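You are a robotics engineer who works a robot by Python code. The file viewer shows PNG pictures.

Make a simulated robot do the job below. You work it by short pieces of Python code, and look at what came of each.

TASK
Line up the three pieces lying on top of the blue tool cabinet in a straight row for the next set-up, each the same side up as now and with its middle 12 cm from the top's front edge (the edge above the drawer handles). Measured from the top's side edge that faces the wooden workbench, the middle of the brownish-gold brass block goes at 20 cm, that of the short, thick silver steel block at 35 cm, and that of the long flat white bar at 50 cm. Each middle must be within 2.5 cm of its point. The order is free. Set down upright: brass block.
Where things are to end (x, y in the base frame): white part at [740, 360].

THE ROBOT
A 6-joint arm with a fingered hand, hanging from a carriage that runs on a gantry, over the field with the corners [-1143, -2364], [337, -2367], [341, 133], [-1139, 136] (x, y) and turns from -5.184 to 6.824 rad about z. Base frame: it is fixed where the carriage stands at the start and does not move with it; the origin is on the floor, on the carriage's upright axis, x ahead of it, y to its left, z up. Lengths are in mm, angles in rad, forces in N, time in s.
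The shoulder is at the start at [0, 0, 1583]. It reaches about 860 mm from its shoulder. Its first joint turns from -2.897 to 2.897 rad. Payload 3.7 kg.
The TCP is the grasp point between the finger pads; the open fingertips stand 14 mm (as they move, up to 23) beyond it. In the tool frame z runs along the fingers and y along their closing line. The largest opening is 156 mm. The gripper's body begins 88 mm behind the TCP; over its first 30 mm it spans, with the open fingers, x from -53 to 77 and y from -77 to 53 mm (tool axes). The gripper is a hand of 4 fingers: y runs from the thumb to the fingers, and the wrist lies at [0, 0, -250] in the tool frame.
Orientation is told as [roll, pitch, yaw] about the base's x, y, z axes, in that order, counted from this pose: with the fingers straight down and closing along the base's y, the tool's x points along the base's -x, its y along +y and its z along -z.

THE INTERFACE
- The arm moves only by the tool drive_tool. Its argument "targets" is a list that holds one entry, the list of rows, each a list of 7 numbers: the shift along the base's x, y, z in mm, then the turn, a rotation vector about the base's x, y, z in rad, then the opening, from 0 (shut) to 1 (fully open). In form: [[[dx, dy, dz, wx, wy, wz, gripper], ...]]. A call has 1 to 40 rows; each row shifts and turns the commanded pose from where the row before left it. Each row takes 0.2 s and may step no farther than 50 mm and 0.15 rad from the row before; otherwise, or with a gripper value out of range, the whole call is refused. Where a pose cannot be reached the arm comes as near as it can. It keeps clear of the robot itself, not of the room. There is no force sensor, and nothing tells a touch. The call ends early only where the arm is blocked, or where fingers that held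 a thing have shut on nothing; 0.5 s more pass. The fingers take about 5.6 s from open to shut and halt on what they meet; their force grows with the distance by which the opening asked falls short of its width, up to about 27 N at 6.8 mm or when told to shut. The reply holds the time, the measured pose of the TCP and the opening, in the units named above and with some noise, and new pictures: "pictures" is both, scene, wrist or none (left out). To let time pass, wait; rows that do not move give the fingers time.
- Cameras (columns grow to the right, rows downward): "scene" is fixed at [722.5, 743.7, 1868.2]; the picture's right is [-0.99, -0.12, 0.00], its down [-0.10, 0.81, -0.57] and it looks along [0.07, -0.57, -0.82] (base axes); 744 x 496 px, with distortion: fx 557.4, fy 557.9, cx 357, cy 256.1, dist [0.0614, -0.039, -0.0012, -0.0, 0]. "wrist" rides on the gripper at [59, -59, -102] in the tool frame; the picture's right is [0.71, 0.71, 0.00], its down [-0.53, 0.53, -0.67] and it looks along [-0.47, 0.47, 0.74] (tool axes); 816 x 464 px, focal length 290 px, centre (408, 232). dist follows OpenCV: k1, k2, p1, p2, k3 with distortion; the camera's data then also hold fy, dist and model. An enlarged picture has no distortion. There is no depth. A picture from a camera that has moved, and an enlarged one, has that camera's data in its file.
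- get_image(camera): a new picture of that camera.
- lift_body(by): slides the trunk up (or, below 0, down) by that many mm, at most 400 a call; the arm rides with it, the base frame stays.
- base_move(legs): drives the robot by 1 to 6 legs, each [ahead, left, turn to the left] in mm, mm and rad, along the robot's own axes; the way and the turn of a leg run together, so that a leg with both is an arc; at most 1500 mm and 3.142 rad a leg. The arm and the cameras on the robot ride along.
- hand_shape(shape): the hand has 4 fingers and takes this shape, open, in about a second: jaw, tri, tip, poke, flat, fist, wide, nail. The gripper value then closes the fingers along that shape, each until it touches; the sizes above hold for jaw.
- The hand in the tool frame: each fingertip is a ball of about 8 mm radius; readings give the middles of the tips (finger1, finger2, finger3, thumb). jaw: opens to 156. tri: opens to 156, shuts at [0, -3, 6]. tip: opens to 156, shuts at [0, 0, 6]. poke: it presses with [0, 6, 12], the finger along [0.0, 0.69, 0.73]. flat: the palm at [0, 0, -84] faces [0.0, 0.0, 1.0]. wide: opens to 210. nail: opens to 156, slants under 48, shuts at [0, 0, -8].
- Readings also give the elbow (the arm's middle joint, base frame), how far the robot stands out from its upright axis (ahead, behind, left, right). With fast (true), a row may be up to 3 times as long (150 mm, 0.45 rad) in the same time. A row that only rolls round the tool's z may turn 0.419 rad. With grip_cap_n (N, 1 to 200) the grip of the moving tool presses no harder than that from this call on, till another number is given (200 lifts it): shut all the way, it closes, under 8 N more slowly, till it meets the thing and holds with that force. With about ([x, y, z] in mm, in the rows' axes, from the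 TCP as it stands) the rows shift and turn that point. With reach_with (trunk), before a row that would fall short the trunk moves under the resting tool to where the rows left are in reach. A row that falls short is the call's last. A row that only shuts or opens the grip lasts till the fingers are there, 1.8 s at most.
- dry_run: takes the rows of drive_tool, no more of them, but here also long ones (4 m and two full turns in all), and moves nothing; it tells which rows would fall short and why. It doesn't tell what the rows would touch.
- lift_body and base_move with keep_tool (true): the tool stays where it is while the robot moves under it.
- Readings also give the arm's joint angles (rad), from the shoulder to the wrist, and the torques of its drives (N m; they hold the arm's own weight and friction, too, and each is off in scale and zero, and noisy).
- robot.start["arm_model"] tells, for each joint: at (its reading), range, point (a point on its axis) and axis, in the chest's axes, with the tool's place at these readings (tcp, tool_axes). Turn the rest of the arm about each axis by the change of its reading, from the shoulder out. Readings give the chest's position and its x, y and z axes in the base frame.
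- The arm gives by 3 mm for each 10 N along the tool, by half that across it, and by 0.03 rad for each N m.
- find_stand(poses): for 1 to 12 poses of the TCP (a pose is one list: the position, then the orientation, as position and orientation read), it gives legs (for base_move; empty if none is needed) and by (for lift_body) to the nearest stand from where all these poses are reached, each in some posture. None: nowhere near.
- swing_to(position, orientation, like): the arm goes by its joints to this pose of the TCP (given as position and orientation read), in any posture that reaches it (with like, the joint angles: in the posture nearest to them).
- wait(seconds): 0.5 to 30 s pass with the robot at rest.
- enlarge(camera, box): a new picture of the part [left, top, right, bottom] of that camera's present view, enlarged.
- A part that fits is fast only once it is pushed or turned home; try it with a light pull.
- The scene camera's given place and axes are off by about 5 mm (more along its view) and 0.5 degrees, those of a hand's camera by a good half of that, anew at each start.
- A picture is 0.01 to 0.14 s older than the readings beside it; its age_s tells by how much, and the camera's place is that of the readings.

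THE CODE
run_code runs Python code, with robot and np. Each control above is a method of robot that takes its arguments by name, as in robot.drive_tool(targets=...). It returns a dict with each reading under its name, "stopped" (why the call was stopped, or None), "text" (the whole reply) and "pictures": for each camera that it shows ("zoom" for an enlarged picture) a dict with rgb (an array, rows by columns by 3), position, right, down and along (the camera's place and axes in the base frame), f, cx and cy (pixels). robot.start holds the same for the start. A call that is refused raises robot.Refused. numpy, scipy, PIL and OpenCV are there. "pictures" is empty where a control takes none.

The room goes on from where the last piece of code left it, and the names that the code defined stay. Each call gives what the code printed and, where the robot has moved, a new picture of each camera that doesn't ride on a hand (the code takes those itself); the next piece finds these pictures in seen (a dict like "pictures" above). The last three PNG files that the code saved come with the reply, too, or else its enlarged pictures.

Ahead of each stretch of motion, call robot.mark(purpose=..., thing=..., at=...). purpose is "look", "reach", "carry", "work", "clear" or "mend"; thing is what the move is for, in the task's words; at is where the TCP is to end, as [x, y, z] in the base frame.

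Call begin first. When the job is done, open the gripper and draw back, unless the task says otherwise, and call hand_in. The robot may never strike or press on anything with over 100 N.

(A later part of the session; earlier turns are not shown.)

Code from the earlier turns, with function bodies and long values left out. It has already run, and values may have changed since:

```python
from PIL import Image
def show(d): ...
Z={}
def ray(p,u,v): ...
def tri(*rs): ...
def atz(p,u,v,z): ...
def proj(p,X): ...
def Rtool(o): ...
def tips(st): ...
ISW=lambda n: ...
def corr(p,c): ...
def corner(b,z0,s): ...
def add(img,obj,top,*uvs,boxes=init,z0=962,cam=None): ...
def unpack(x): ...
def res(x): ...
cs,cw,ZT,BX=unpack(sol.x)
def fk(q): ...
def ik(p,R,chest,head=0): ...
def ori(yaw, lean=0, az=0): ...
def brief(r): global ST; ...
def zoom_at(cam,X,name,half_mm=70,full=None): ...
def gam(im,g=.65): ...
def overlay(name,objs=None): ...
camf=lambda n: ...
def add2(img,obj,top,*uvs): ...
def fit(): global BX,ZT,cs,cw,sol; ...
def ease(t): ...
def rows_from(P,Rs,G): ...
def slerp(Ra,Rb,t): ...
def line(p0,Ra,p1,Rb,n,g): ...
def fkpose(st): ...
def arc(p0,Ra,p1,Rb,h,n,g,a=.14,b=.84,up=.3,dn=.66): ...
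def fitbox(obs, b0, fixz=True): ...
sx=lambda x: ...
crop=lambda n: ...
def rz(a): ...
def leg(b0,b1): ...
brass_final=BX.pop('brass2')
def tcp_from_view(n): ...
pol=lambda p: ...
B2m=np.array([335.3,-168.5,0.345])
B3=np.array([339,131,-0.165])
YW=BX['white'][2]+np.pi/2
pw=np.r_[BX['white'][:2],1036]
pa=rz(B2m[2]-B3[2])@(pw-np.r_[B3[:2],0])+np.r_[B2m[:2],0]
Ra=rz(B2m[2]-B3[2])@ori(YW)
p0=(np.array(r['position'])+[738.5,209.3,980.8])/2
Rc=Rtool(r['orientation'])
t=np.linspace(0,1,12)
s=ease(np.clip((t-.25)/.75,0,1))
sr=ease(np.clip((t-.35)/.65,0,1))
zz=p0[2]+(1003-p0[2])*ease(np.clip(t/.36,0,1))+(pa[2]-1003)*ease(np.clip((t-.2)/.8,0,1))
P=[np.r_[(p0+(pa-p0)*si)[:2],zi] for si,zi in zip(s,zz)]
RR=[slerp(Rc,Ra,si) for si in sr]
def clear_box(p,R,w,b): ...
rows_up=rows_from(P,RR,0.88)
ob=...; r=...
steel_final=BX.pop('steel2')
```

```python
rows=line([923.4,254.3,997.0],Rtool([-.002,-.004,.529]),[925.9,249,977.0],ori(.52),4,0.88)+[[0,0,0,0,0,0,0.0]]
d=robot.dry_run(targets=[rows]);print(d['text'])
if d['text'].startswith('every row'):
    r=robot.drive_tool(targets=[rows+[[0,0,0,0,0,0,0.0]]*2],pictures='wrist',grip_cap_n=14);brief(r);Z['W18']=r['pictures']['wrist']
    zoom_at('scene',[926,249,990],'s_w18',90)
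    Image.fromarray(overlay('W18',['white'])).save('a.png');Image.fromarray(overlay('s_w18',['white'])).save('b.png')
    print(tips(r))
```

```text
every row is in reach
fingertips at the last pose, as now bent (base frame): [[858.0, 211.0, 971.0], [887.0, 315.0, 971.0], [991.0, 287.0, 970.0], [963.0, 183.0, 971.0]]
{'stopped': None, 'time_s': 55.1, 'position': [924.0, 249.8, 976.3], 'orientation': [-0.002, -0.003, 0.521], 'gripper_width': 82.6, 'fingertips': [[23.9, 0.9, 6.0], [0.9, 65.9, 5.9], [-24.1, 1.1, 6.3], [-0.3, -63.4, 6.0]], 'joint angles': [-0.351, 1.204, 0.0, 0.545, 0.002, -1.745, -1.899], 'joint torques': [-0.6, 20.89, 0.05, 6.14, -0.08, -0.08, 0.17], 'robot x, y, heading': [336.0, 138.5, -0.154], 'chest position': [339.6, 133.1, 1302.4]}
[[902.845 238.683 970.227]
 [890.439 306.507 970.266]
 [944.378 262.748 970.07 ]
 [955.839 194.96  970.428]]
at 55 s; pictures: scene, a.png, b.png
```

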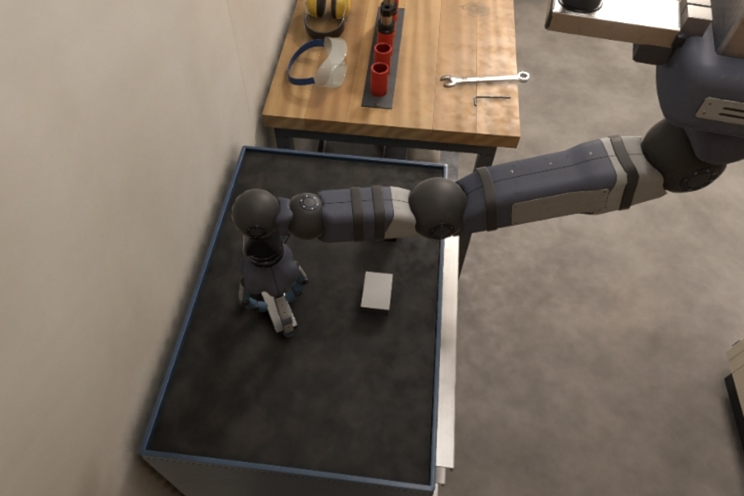

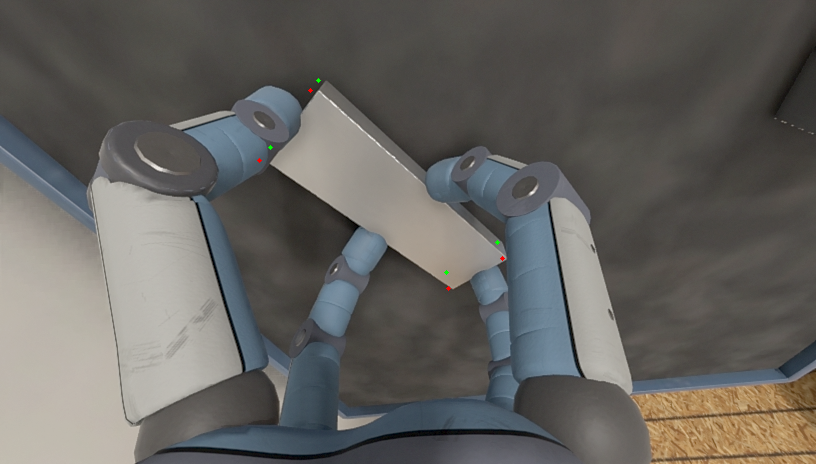

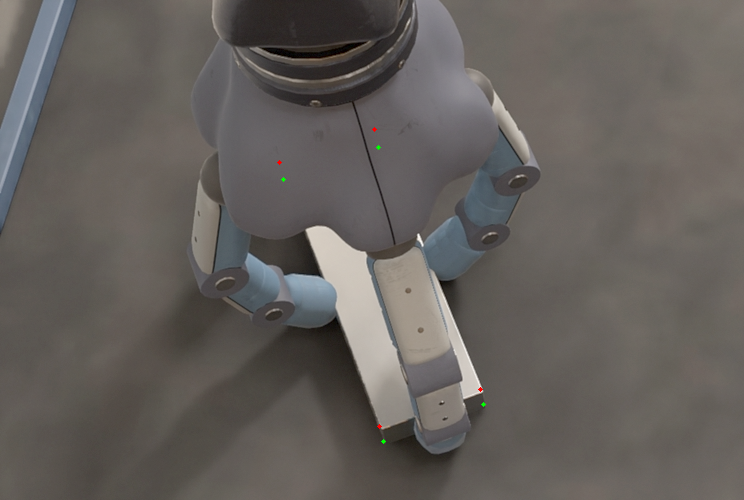

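```python
B3m=np.array([339.5,133,-0.158]);rr=574;az1=0.36;azf=np.arcsin((359.5-131)/rr)
B4=np.array([740-rr*np.cos(azf),131,B3m[2]+azf-az1])
p0=np.array([924.8,249.5,976.5]);p1=np.r_[B3m[:2]+rr*np.array([np.cos(az1),np.sin(az1)]),991]
t=np.linspace(0,1,12);s=ease(np.clip((t-.15)/.85,0,1));zz=p0[2]+(p1[2]-p0[2])*ease(np.clip(t/.35,0,1))
P=[np.r_[(p0+(p1-p0)*si)[:2],zi] for si,zi in zip(s,zz)];RR=[slerp(ori(.52),ori(-(azf-az1)-.004),si) for si in s]
print(p1,ik(p1,RR[-1],np.r_[B3m[:2],1302.4],B3m[2]),leg(B3m,B4))
rows=rows_from(P,RR,0.0);d=robot.dry_run(targets=[rows]);print(d['text'])
if d['text'].startswith('every row'):
    robot.mark(purpose='carry',thing='white bar',at=[740,360,976])
    r=robot.drive_tool(targets=[rows]);brief(r)
    ft=np.array(r['fingertips'])
    if r['stopped'] is None and ft[0,0]-ft[2,0]>44 and ft[1,1]-ft[3,1]>125:
        r=robot.base_move(legs=[leg(B3m,B4)]);brief(r)
    Z['W19']=robot.get_image(camera='wrist')['pictures']['wrist'];zoom_at('scene',r['position'],'s_w19',110)
    BX['white2']=np.r_[740,360.5,np.pi/2,BX['white'][3:]]
    Image.fromarray(overlay('W19',['white2','cab'])).save('a.png');Image.fromarray(overlay('s_w19',['white2'])).save('b.png')
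    print(Z['W19']['position']-Rtool(r['orientation'])@[58.7,-58.7,-102])
```

```text
[876.705 335.205 991.   ] (array([-0.518,  1.076,  0.889,  0.   , -1.964, -1.157]), np.float64(0.0), np.float64(577.3)) [-124.68723202424454, -18.736355781855664, 0.04942685975805047]
every row is in reach
fingertips at the last pose, as now bent (base frame): [[853.0, 337.0, 985.0], [880.0, 401.0, 985.0], [901.0, 335.0, 985.0], [874.0, 271.0, 985.0]]
{'stopped': None, 'time_s': 57.8, 'position': [876.2, 333.7, 992.9], 'orientation': [-0.003, 0.002, -0.047], 'gripper_width': 82.6, 'fingertips': [[23.9, 0.9, 6.0], [0.9, 65.9, 5.9], [-24.1, 1.1, 6.3], [-0.3, -63.4, 6.0]], 'joint angles': [-0.513, 1.08, 0.0, 0.878, 0.0, -1.96, -1.162], 'joint torques': [-0.79, 19.8, 0.3, 5.6, 0.1, -0.08, 0.15], 'robot x, y, heading': [336.0, 138.5, -0.154], 'chest position': [339.6, 133.1, 1302.4]}
{'stopped': None, 'time_s': 59.2, 'position': [740.4, 358.5, 991.0], 'orientation': [0.0, 0.003, 0.002], 'gripper_width': 82.5, 'fingertips': [[24.6, 2.4, 6.1], [0.9, 65.9, 5.9], [-24.4, 1.8, 5.7], [0.0, -62.5, 6.0]], 'joint angles': [-0.513, 1.079, 0.0, 0.878, 0.0, -1.96, -1.164], 'joint torques': [-0.34, 19.82, -0.46, 5.72, 0.07, -0.18, 0.09], 'robot x, y, heading': [214.3, 129.6, -0.104], 'chest position': [214.2, 130.5, 1303.5]}
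[742.676 356.817 990.824]
at 59 s; pictures: scene, a.png, b.png
```

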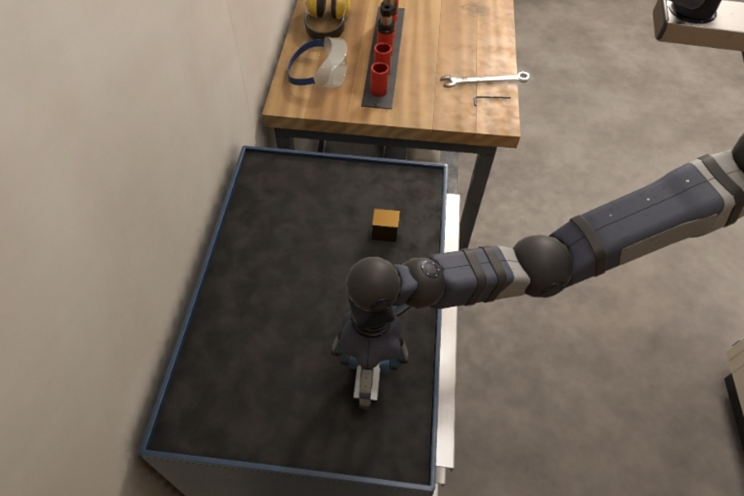

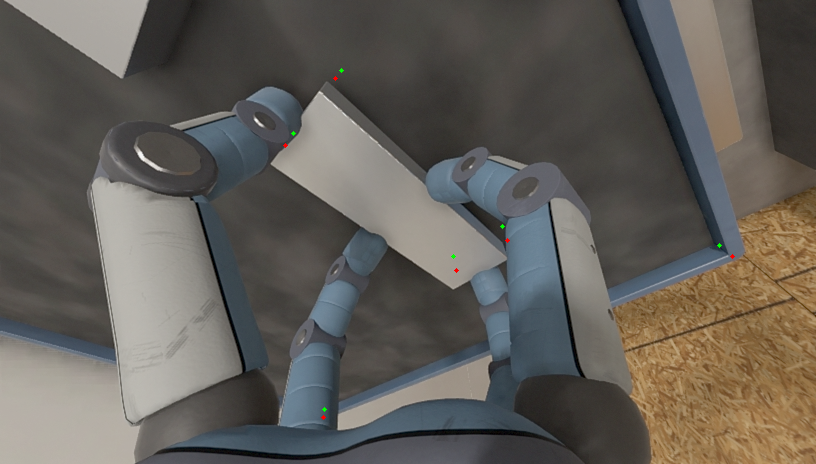

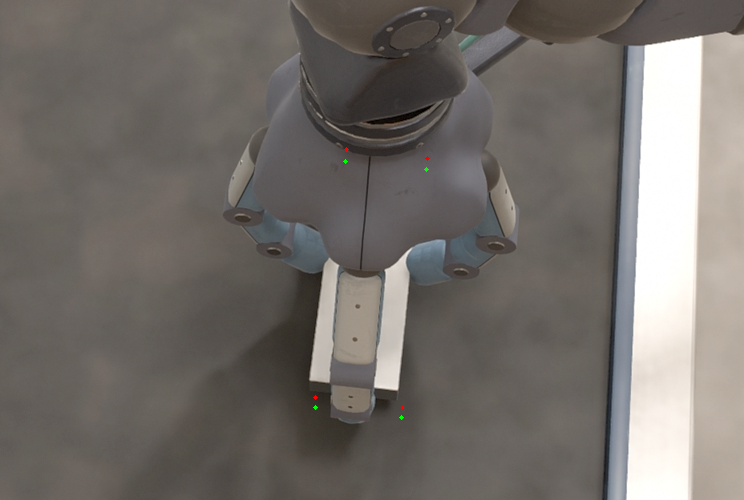

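```python
rows=line([741.5,358,991.2],ori(.002),[740.3,359.2,976.4],ori(-.002),4,0.0)
r=robot.drive_tool(targets=[rows]);brief(r)
robot.mark(purpose='clear',thing='white bar',at=[740,359,1176])
r=robot.drive_tool(targets=[[[0,0,0,0,0,0,0.89]]],pictures='wrist');brief(r);Z['W20']=r['pictures']['wrist']
Image.fromarray(overlay('W20',['white2','cab'])).save('a.png')
```

```text
{'stopped': None, 'time_s': 60.4, 'position': [739.2, 358.6, 977.3], 'orientation': [0.0, 0.003, 0.002], 'gripper_width': 82.5, 'fingertips': [[24.6, 2.4, 6.1], [0.9, 65.9, 5.9], [-24.4, 1.8, 5.7], [0.0, -62.5, 6.0]], 'joint angles': [-0.515, 1.063, 0.0, 0.859, 0.0, -1.923, -1.162], 'joint torques': [0.21, 19.51, -0.01, 6.12, 0.07, -0.11, 0.08], 'robot x, y, heading': [213.9, 129.6, -0.104], 'chest position': [213.9, 130.5, 1303.6]}
{'stopped': None, 'time_s': 62.5, 'position': [739.3, 358.6, 977.3], 'orientation': [0.0, 0.003, 0.002], 'gripper_width': 146.3, 'fingertips': [[77.1, -0.2, 6.3], [-0.6, 86.9, 5.6], [-76.7, 0.1, 5.9], [0.5, -83.8, 6.0]], 'joint angles': [-0.515, 1.061, 0.0, 0.86, 0.0, -1.923, -1.162], 'joint torques': [-0.43, 19.25, -0.12, 5.18, 0.03, -0.19, 0.1], 'robot x, y, heading': [213.9, 129.6, -0.104], 'chest position': [213.9, 130.5, 1303.5]}
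at 63 s; pictures: scene, a.png
```

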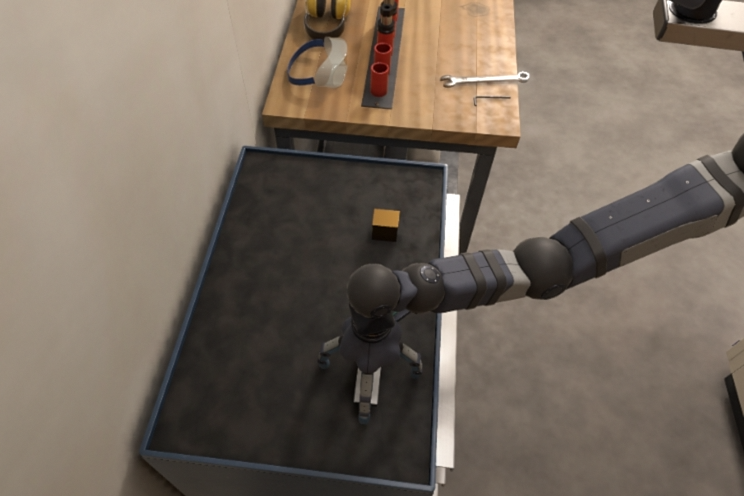

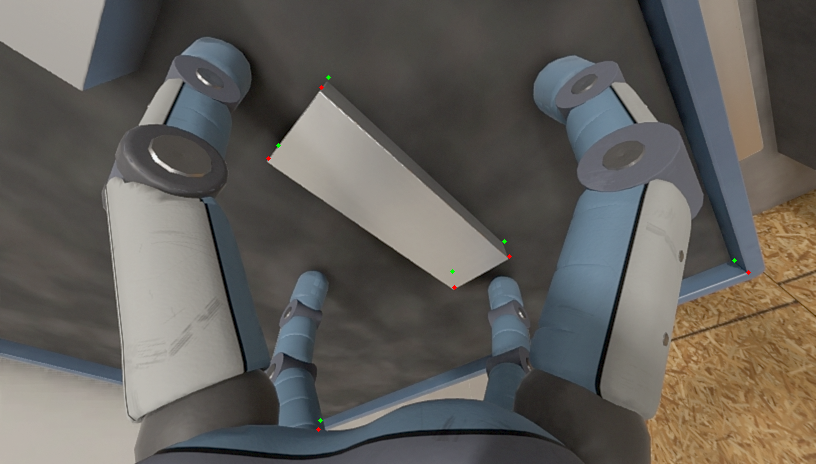

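```python
r=robot.lift_body(by=200);brief(r)
BX['brass2']=brass_final;BX['steel2']=steel_final;ob=['brass2','steel2','white2','cab']
Z['W21']=robot.get_image(camera='wrist')['pictures']['wrist']
zoom_at('scene',[740,61,990],'f_b',70);zoom_at('scene',[740,211,980],'f_s',70);zoom_at('scene',[740,360,970],'f_w',75)
Z['f_all']=robot.enlarge(camera='scene',box=[200,140,560,440])['pictures']['zoom']
Image.fromarray(overlay('W21',ob)).save('a.png')
Image.fromarray(np.vstack([np.hstack([overlay('f_b',ob),overlay('f_s',ob)]),np.hstack([overlay('f_w',ob),gam(Z['f_all']['rgb'])])])).save('b.png')
cb=BX['cab']
for n in ob[:3]:
    L=rz(-cb[2])[:2,:2]@(BX[n][:2]-cb[:2]);print(n,BX[n][:2],'from front/side outer edge',L+cb[3:5]/2+9)
```

```text
{'stopped': None, 'time_s': 65.8, 'position': [741.3, 358.9, 1174.9], 'orientation': [0.0, 0.003, 0.002], 'gripper_width': 139.3, 'fingertips': [[77.1, -0.2, 6.3], [0.7, 78.4, 7.5], [-76.7, 0.1, 5.9], [-0.2, -77.7, 6.1]], 'joint angles': [-0.515, 1.063, 0.0, 0.857, 0.0, -1.922, -1.162], 'joint torques': [-0.21, 19.66, -0.54, 5.66, -0.05, -0.31, 0.12], 'robot x, y, heading': [213.9, 129.6, -0.104], 'chest position': [213.1, 129.8, 1503.7]}
brass2 [740.  61.] from front/side outer edge [119.552 198.907]
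steel2 [742. 211.] from front/side outer edge [120.968 348.914]
white2 [740.  360.5] from front/side outer edge [118.385 498.405]
at 66 s; pictures: scene, a.png, b.png
```

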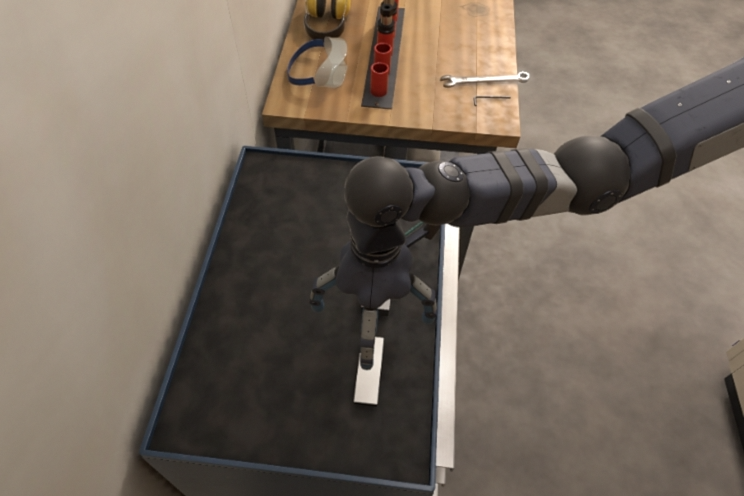

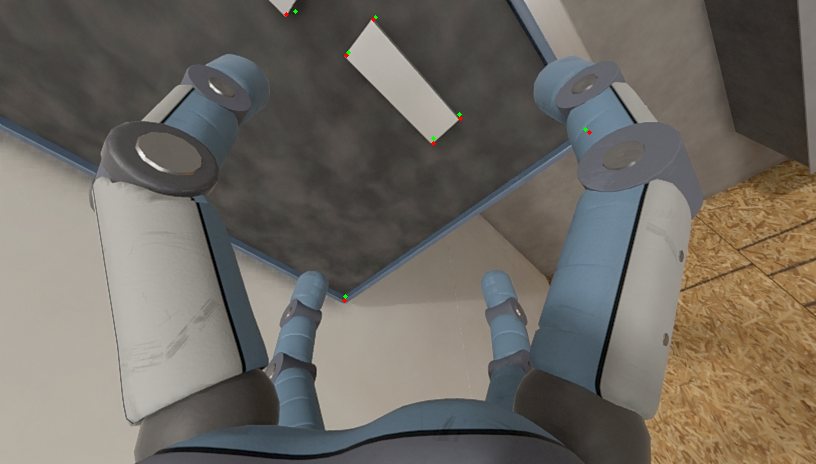

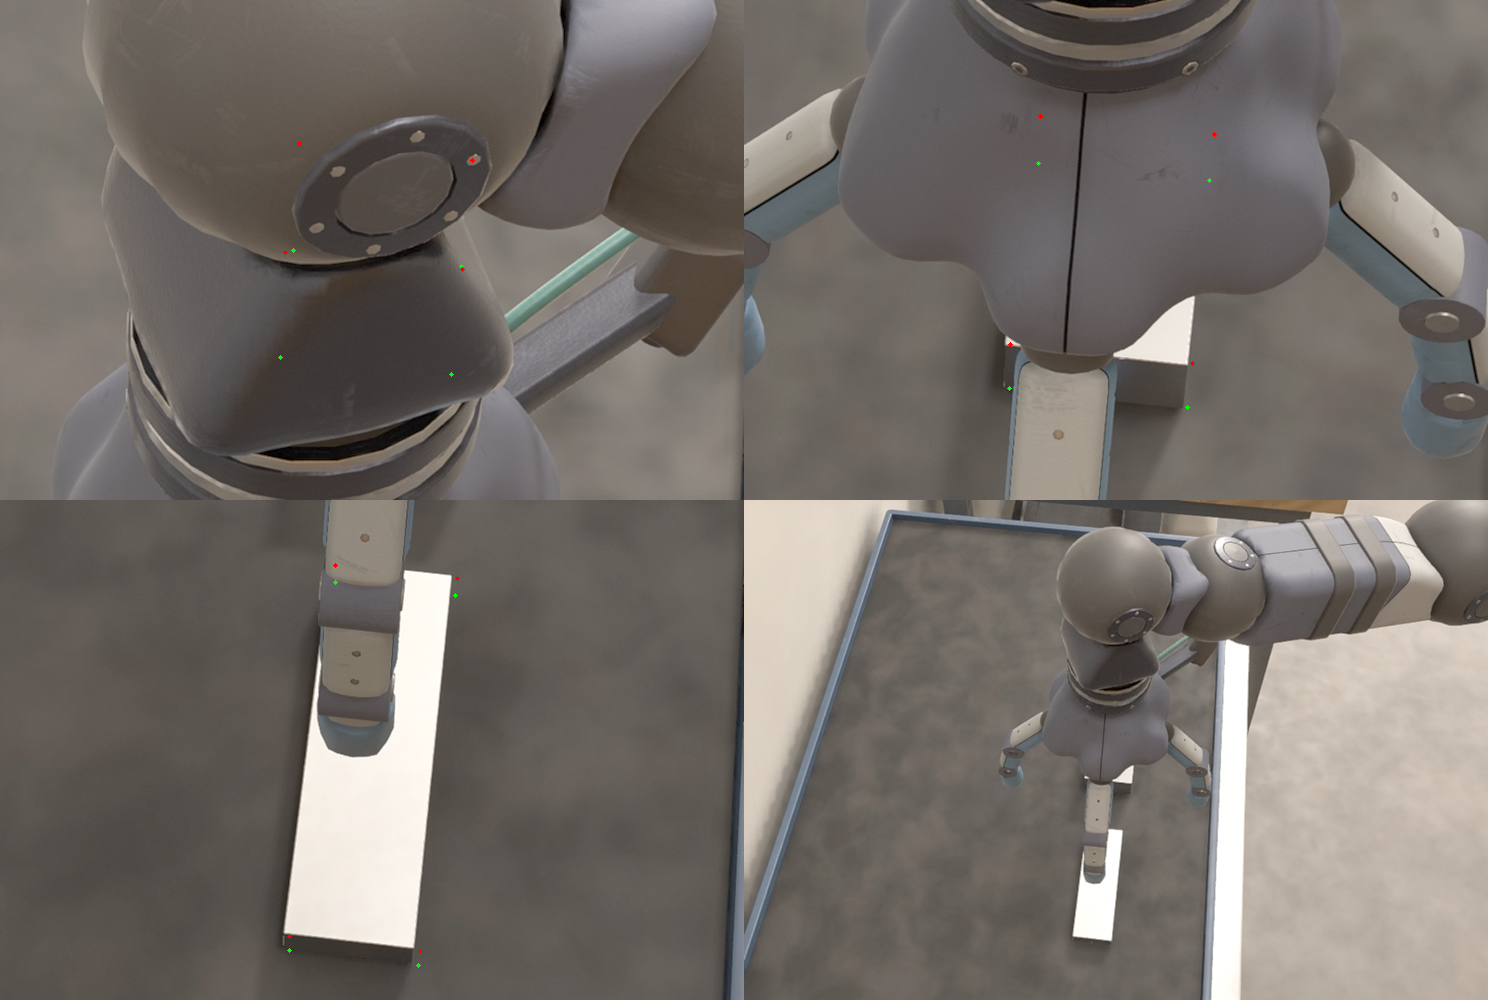

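Request:
hand_in()

```text
Handed in.
```

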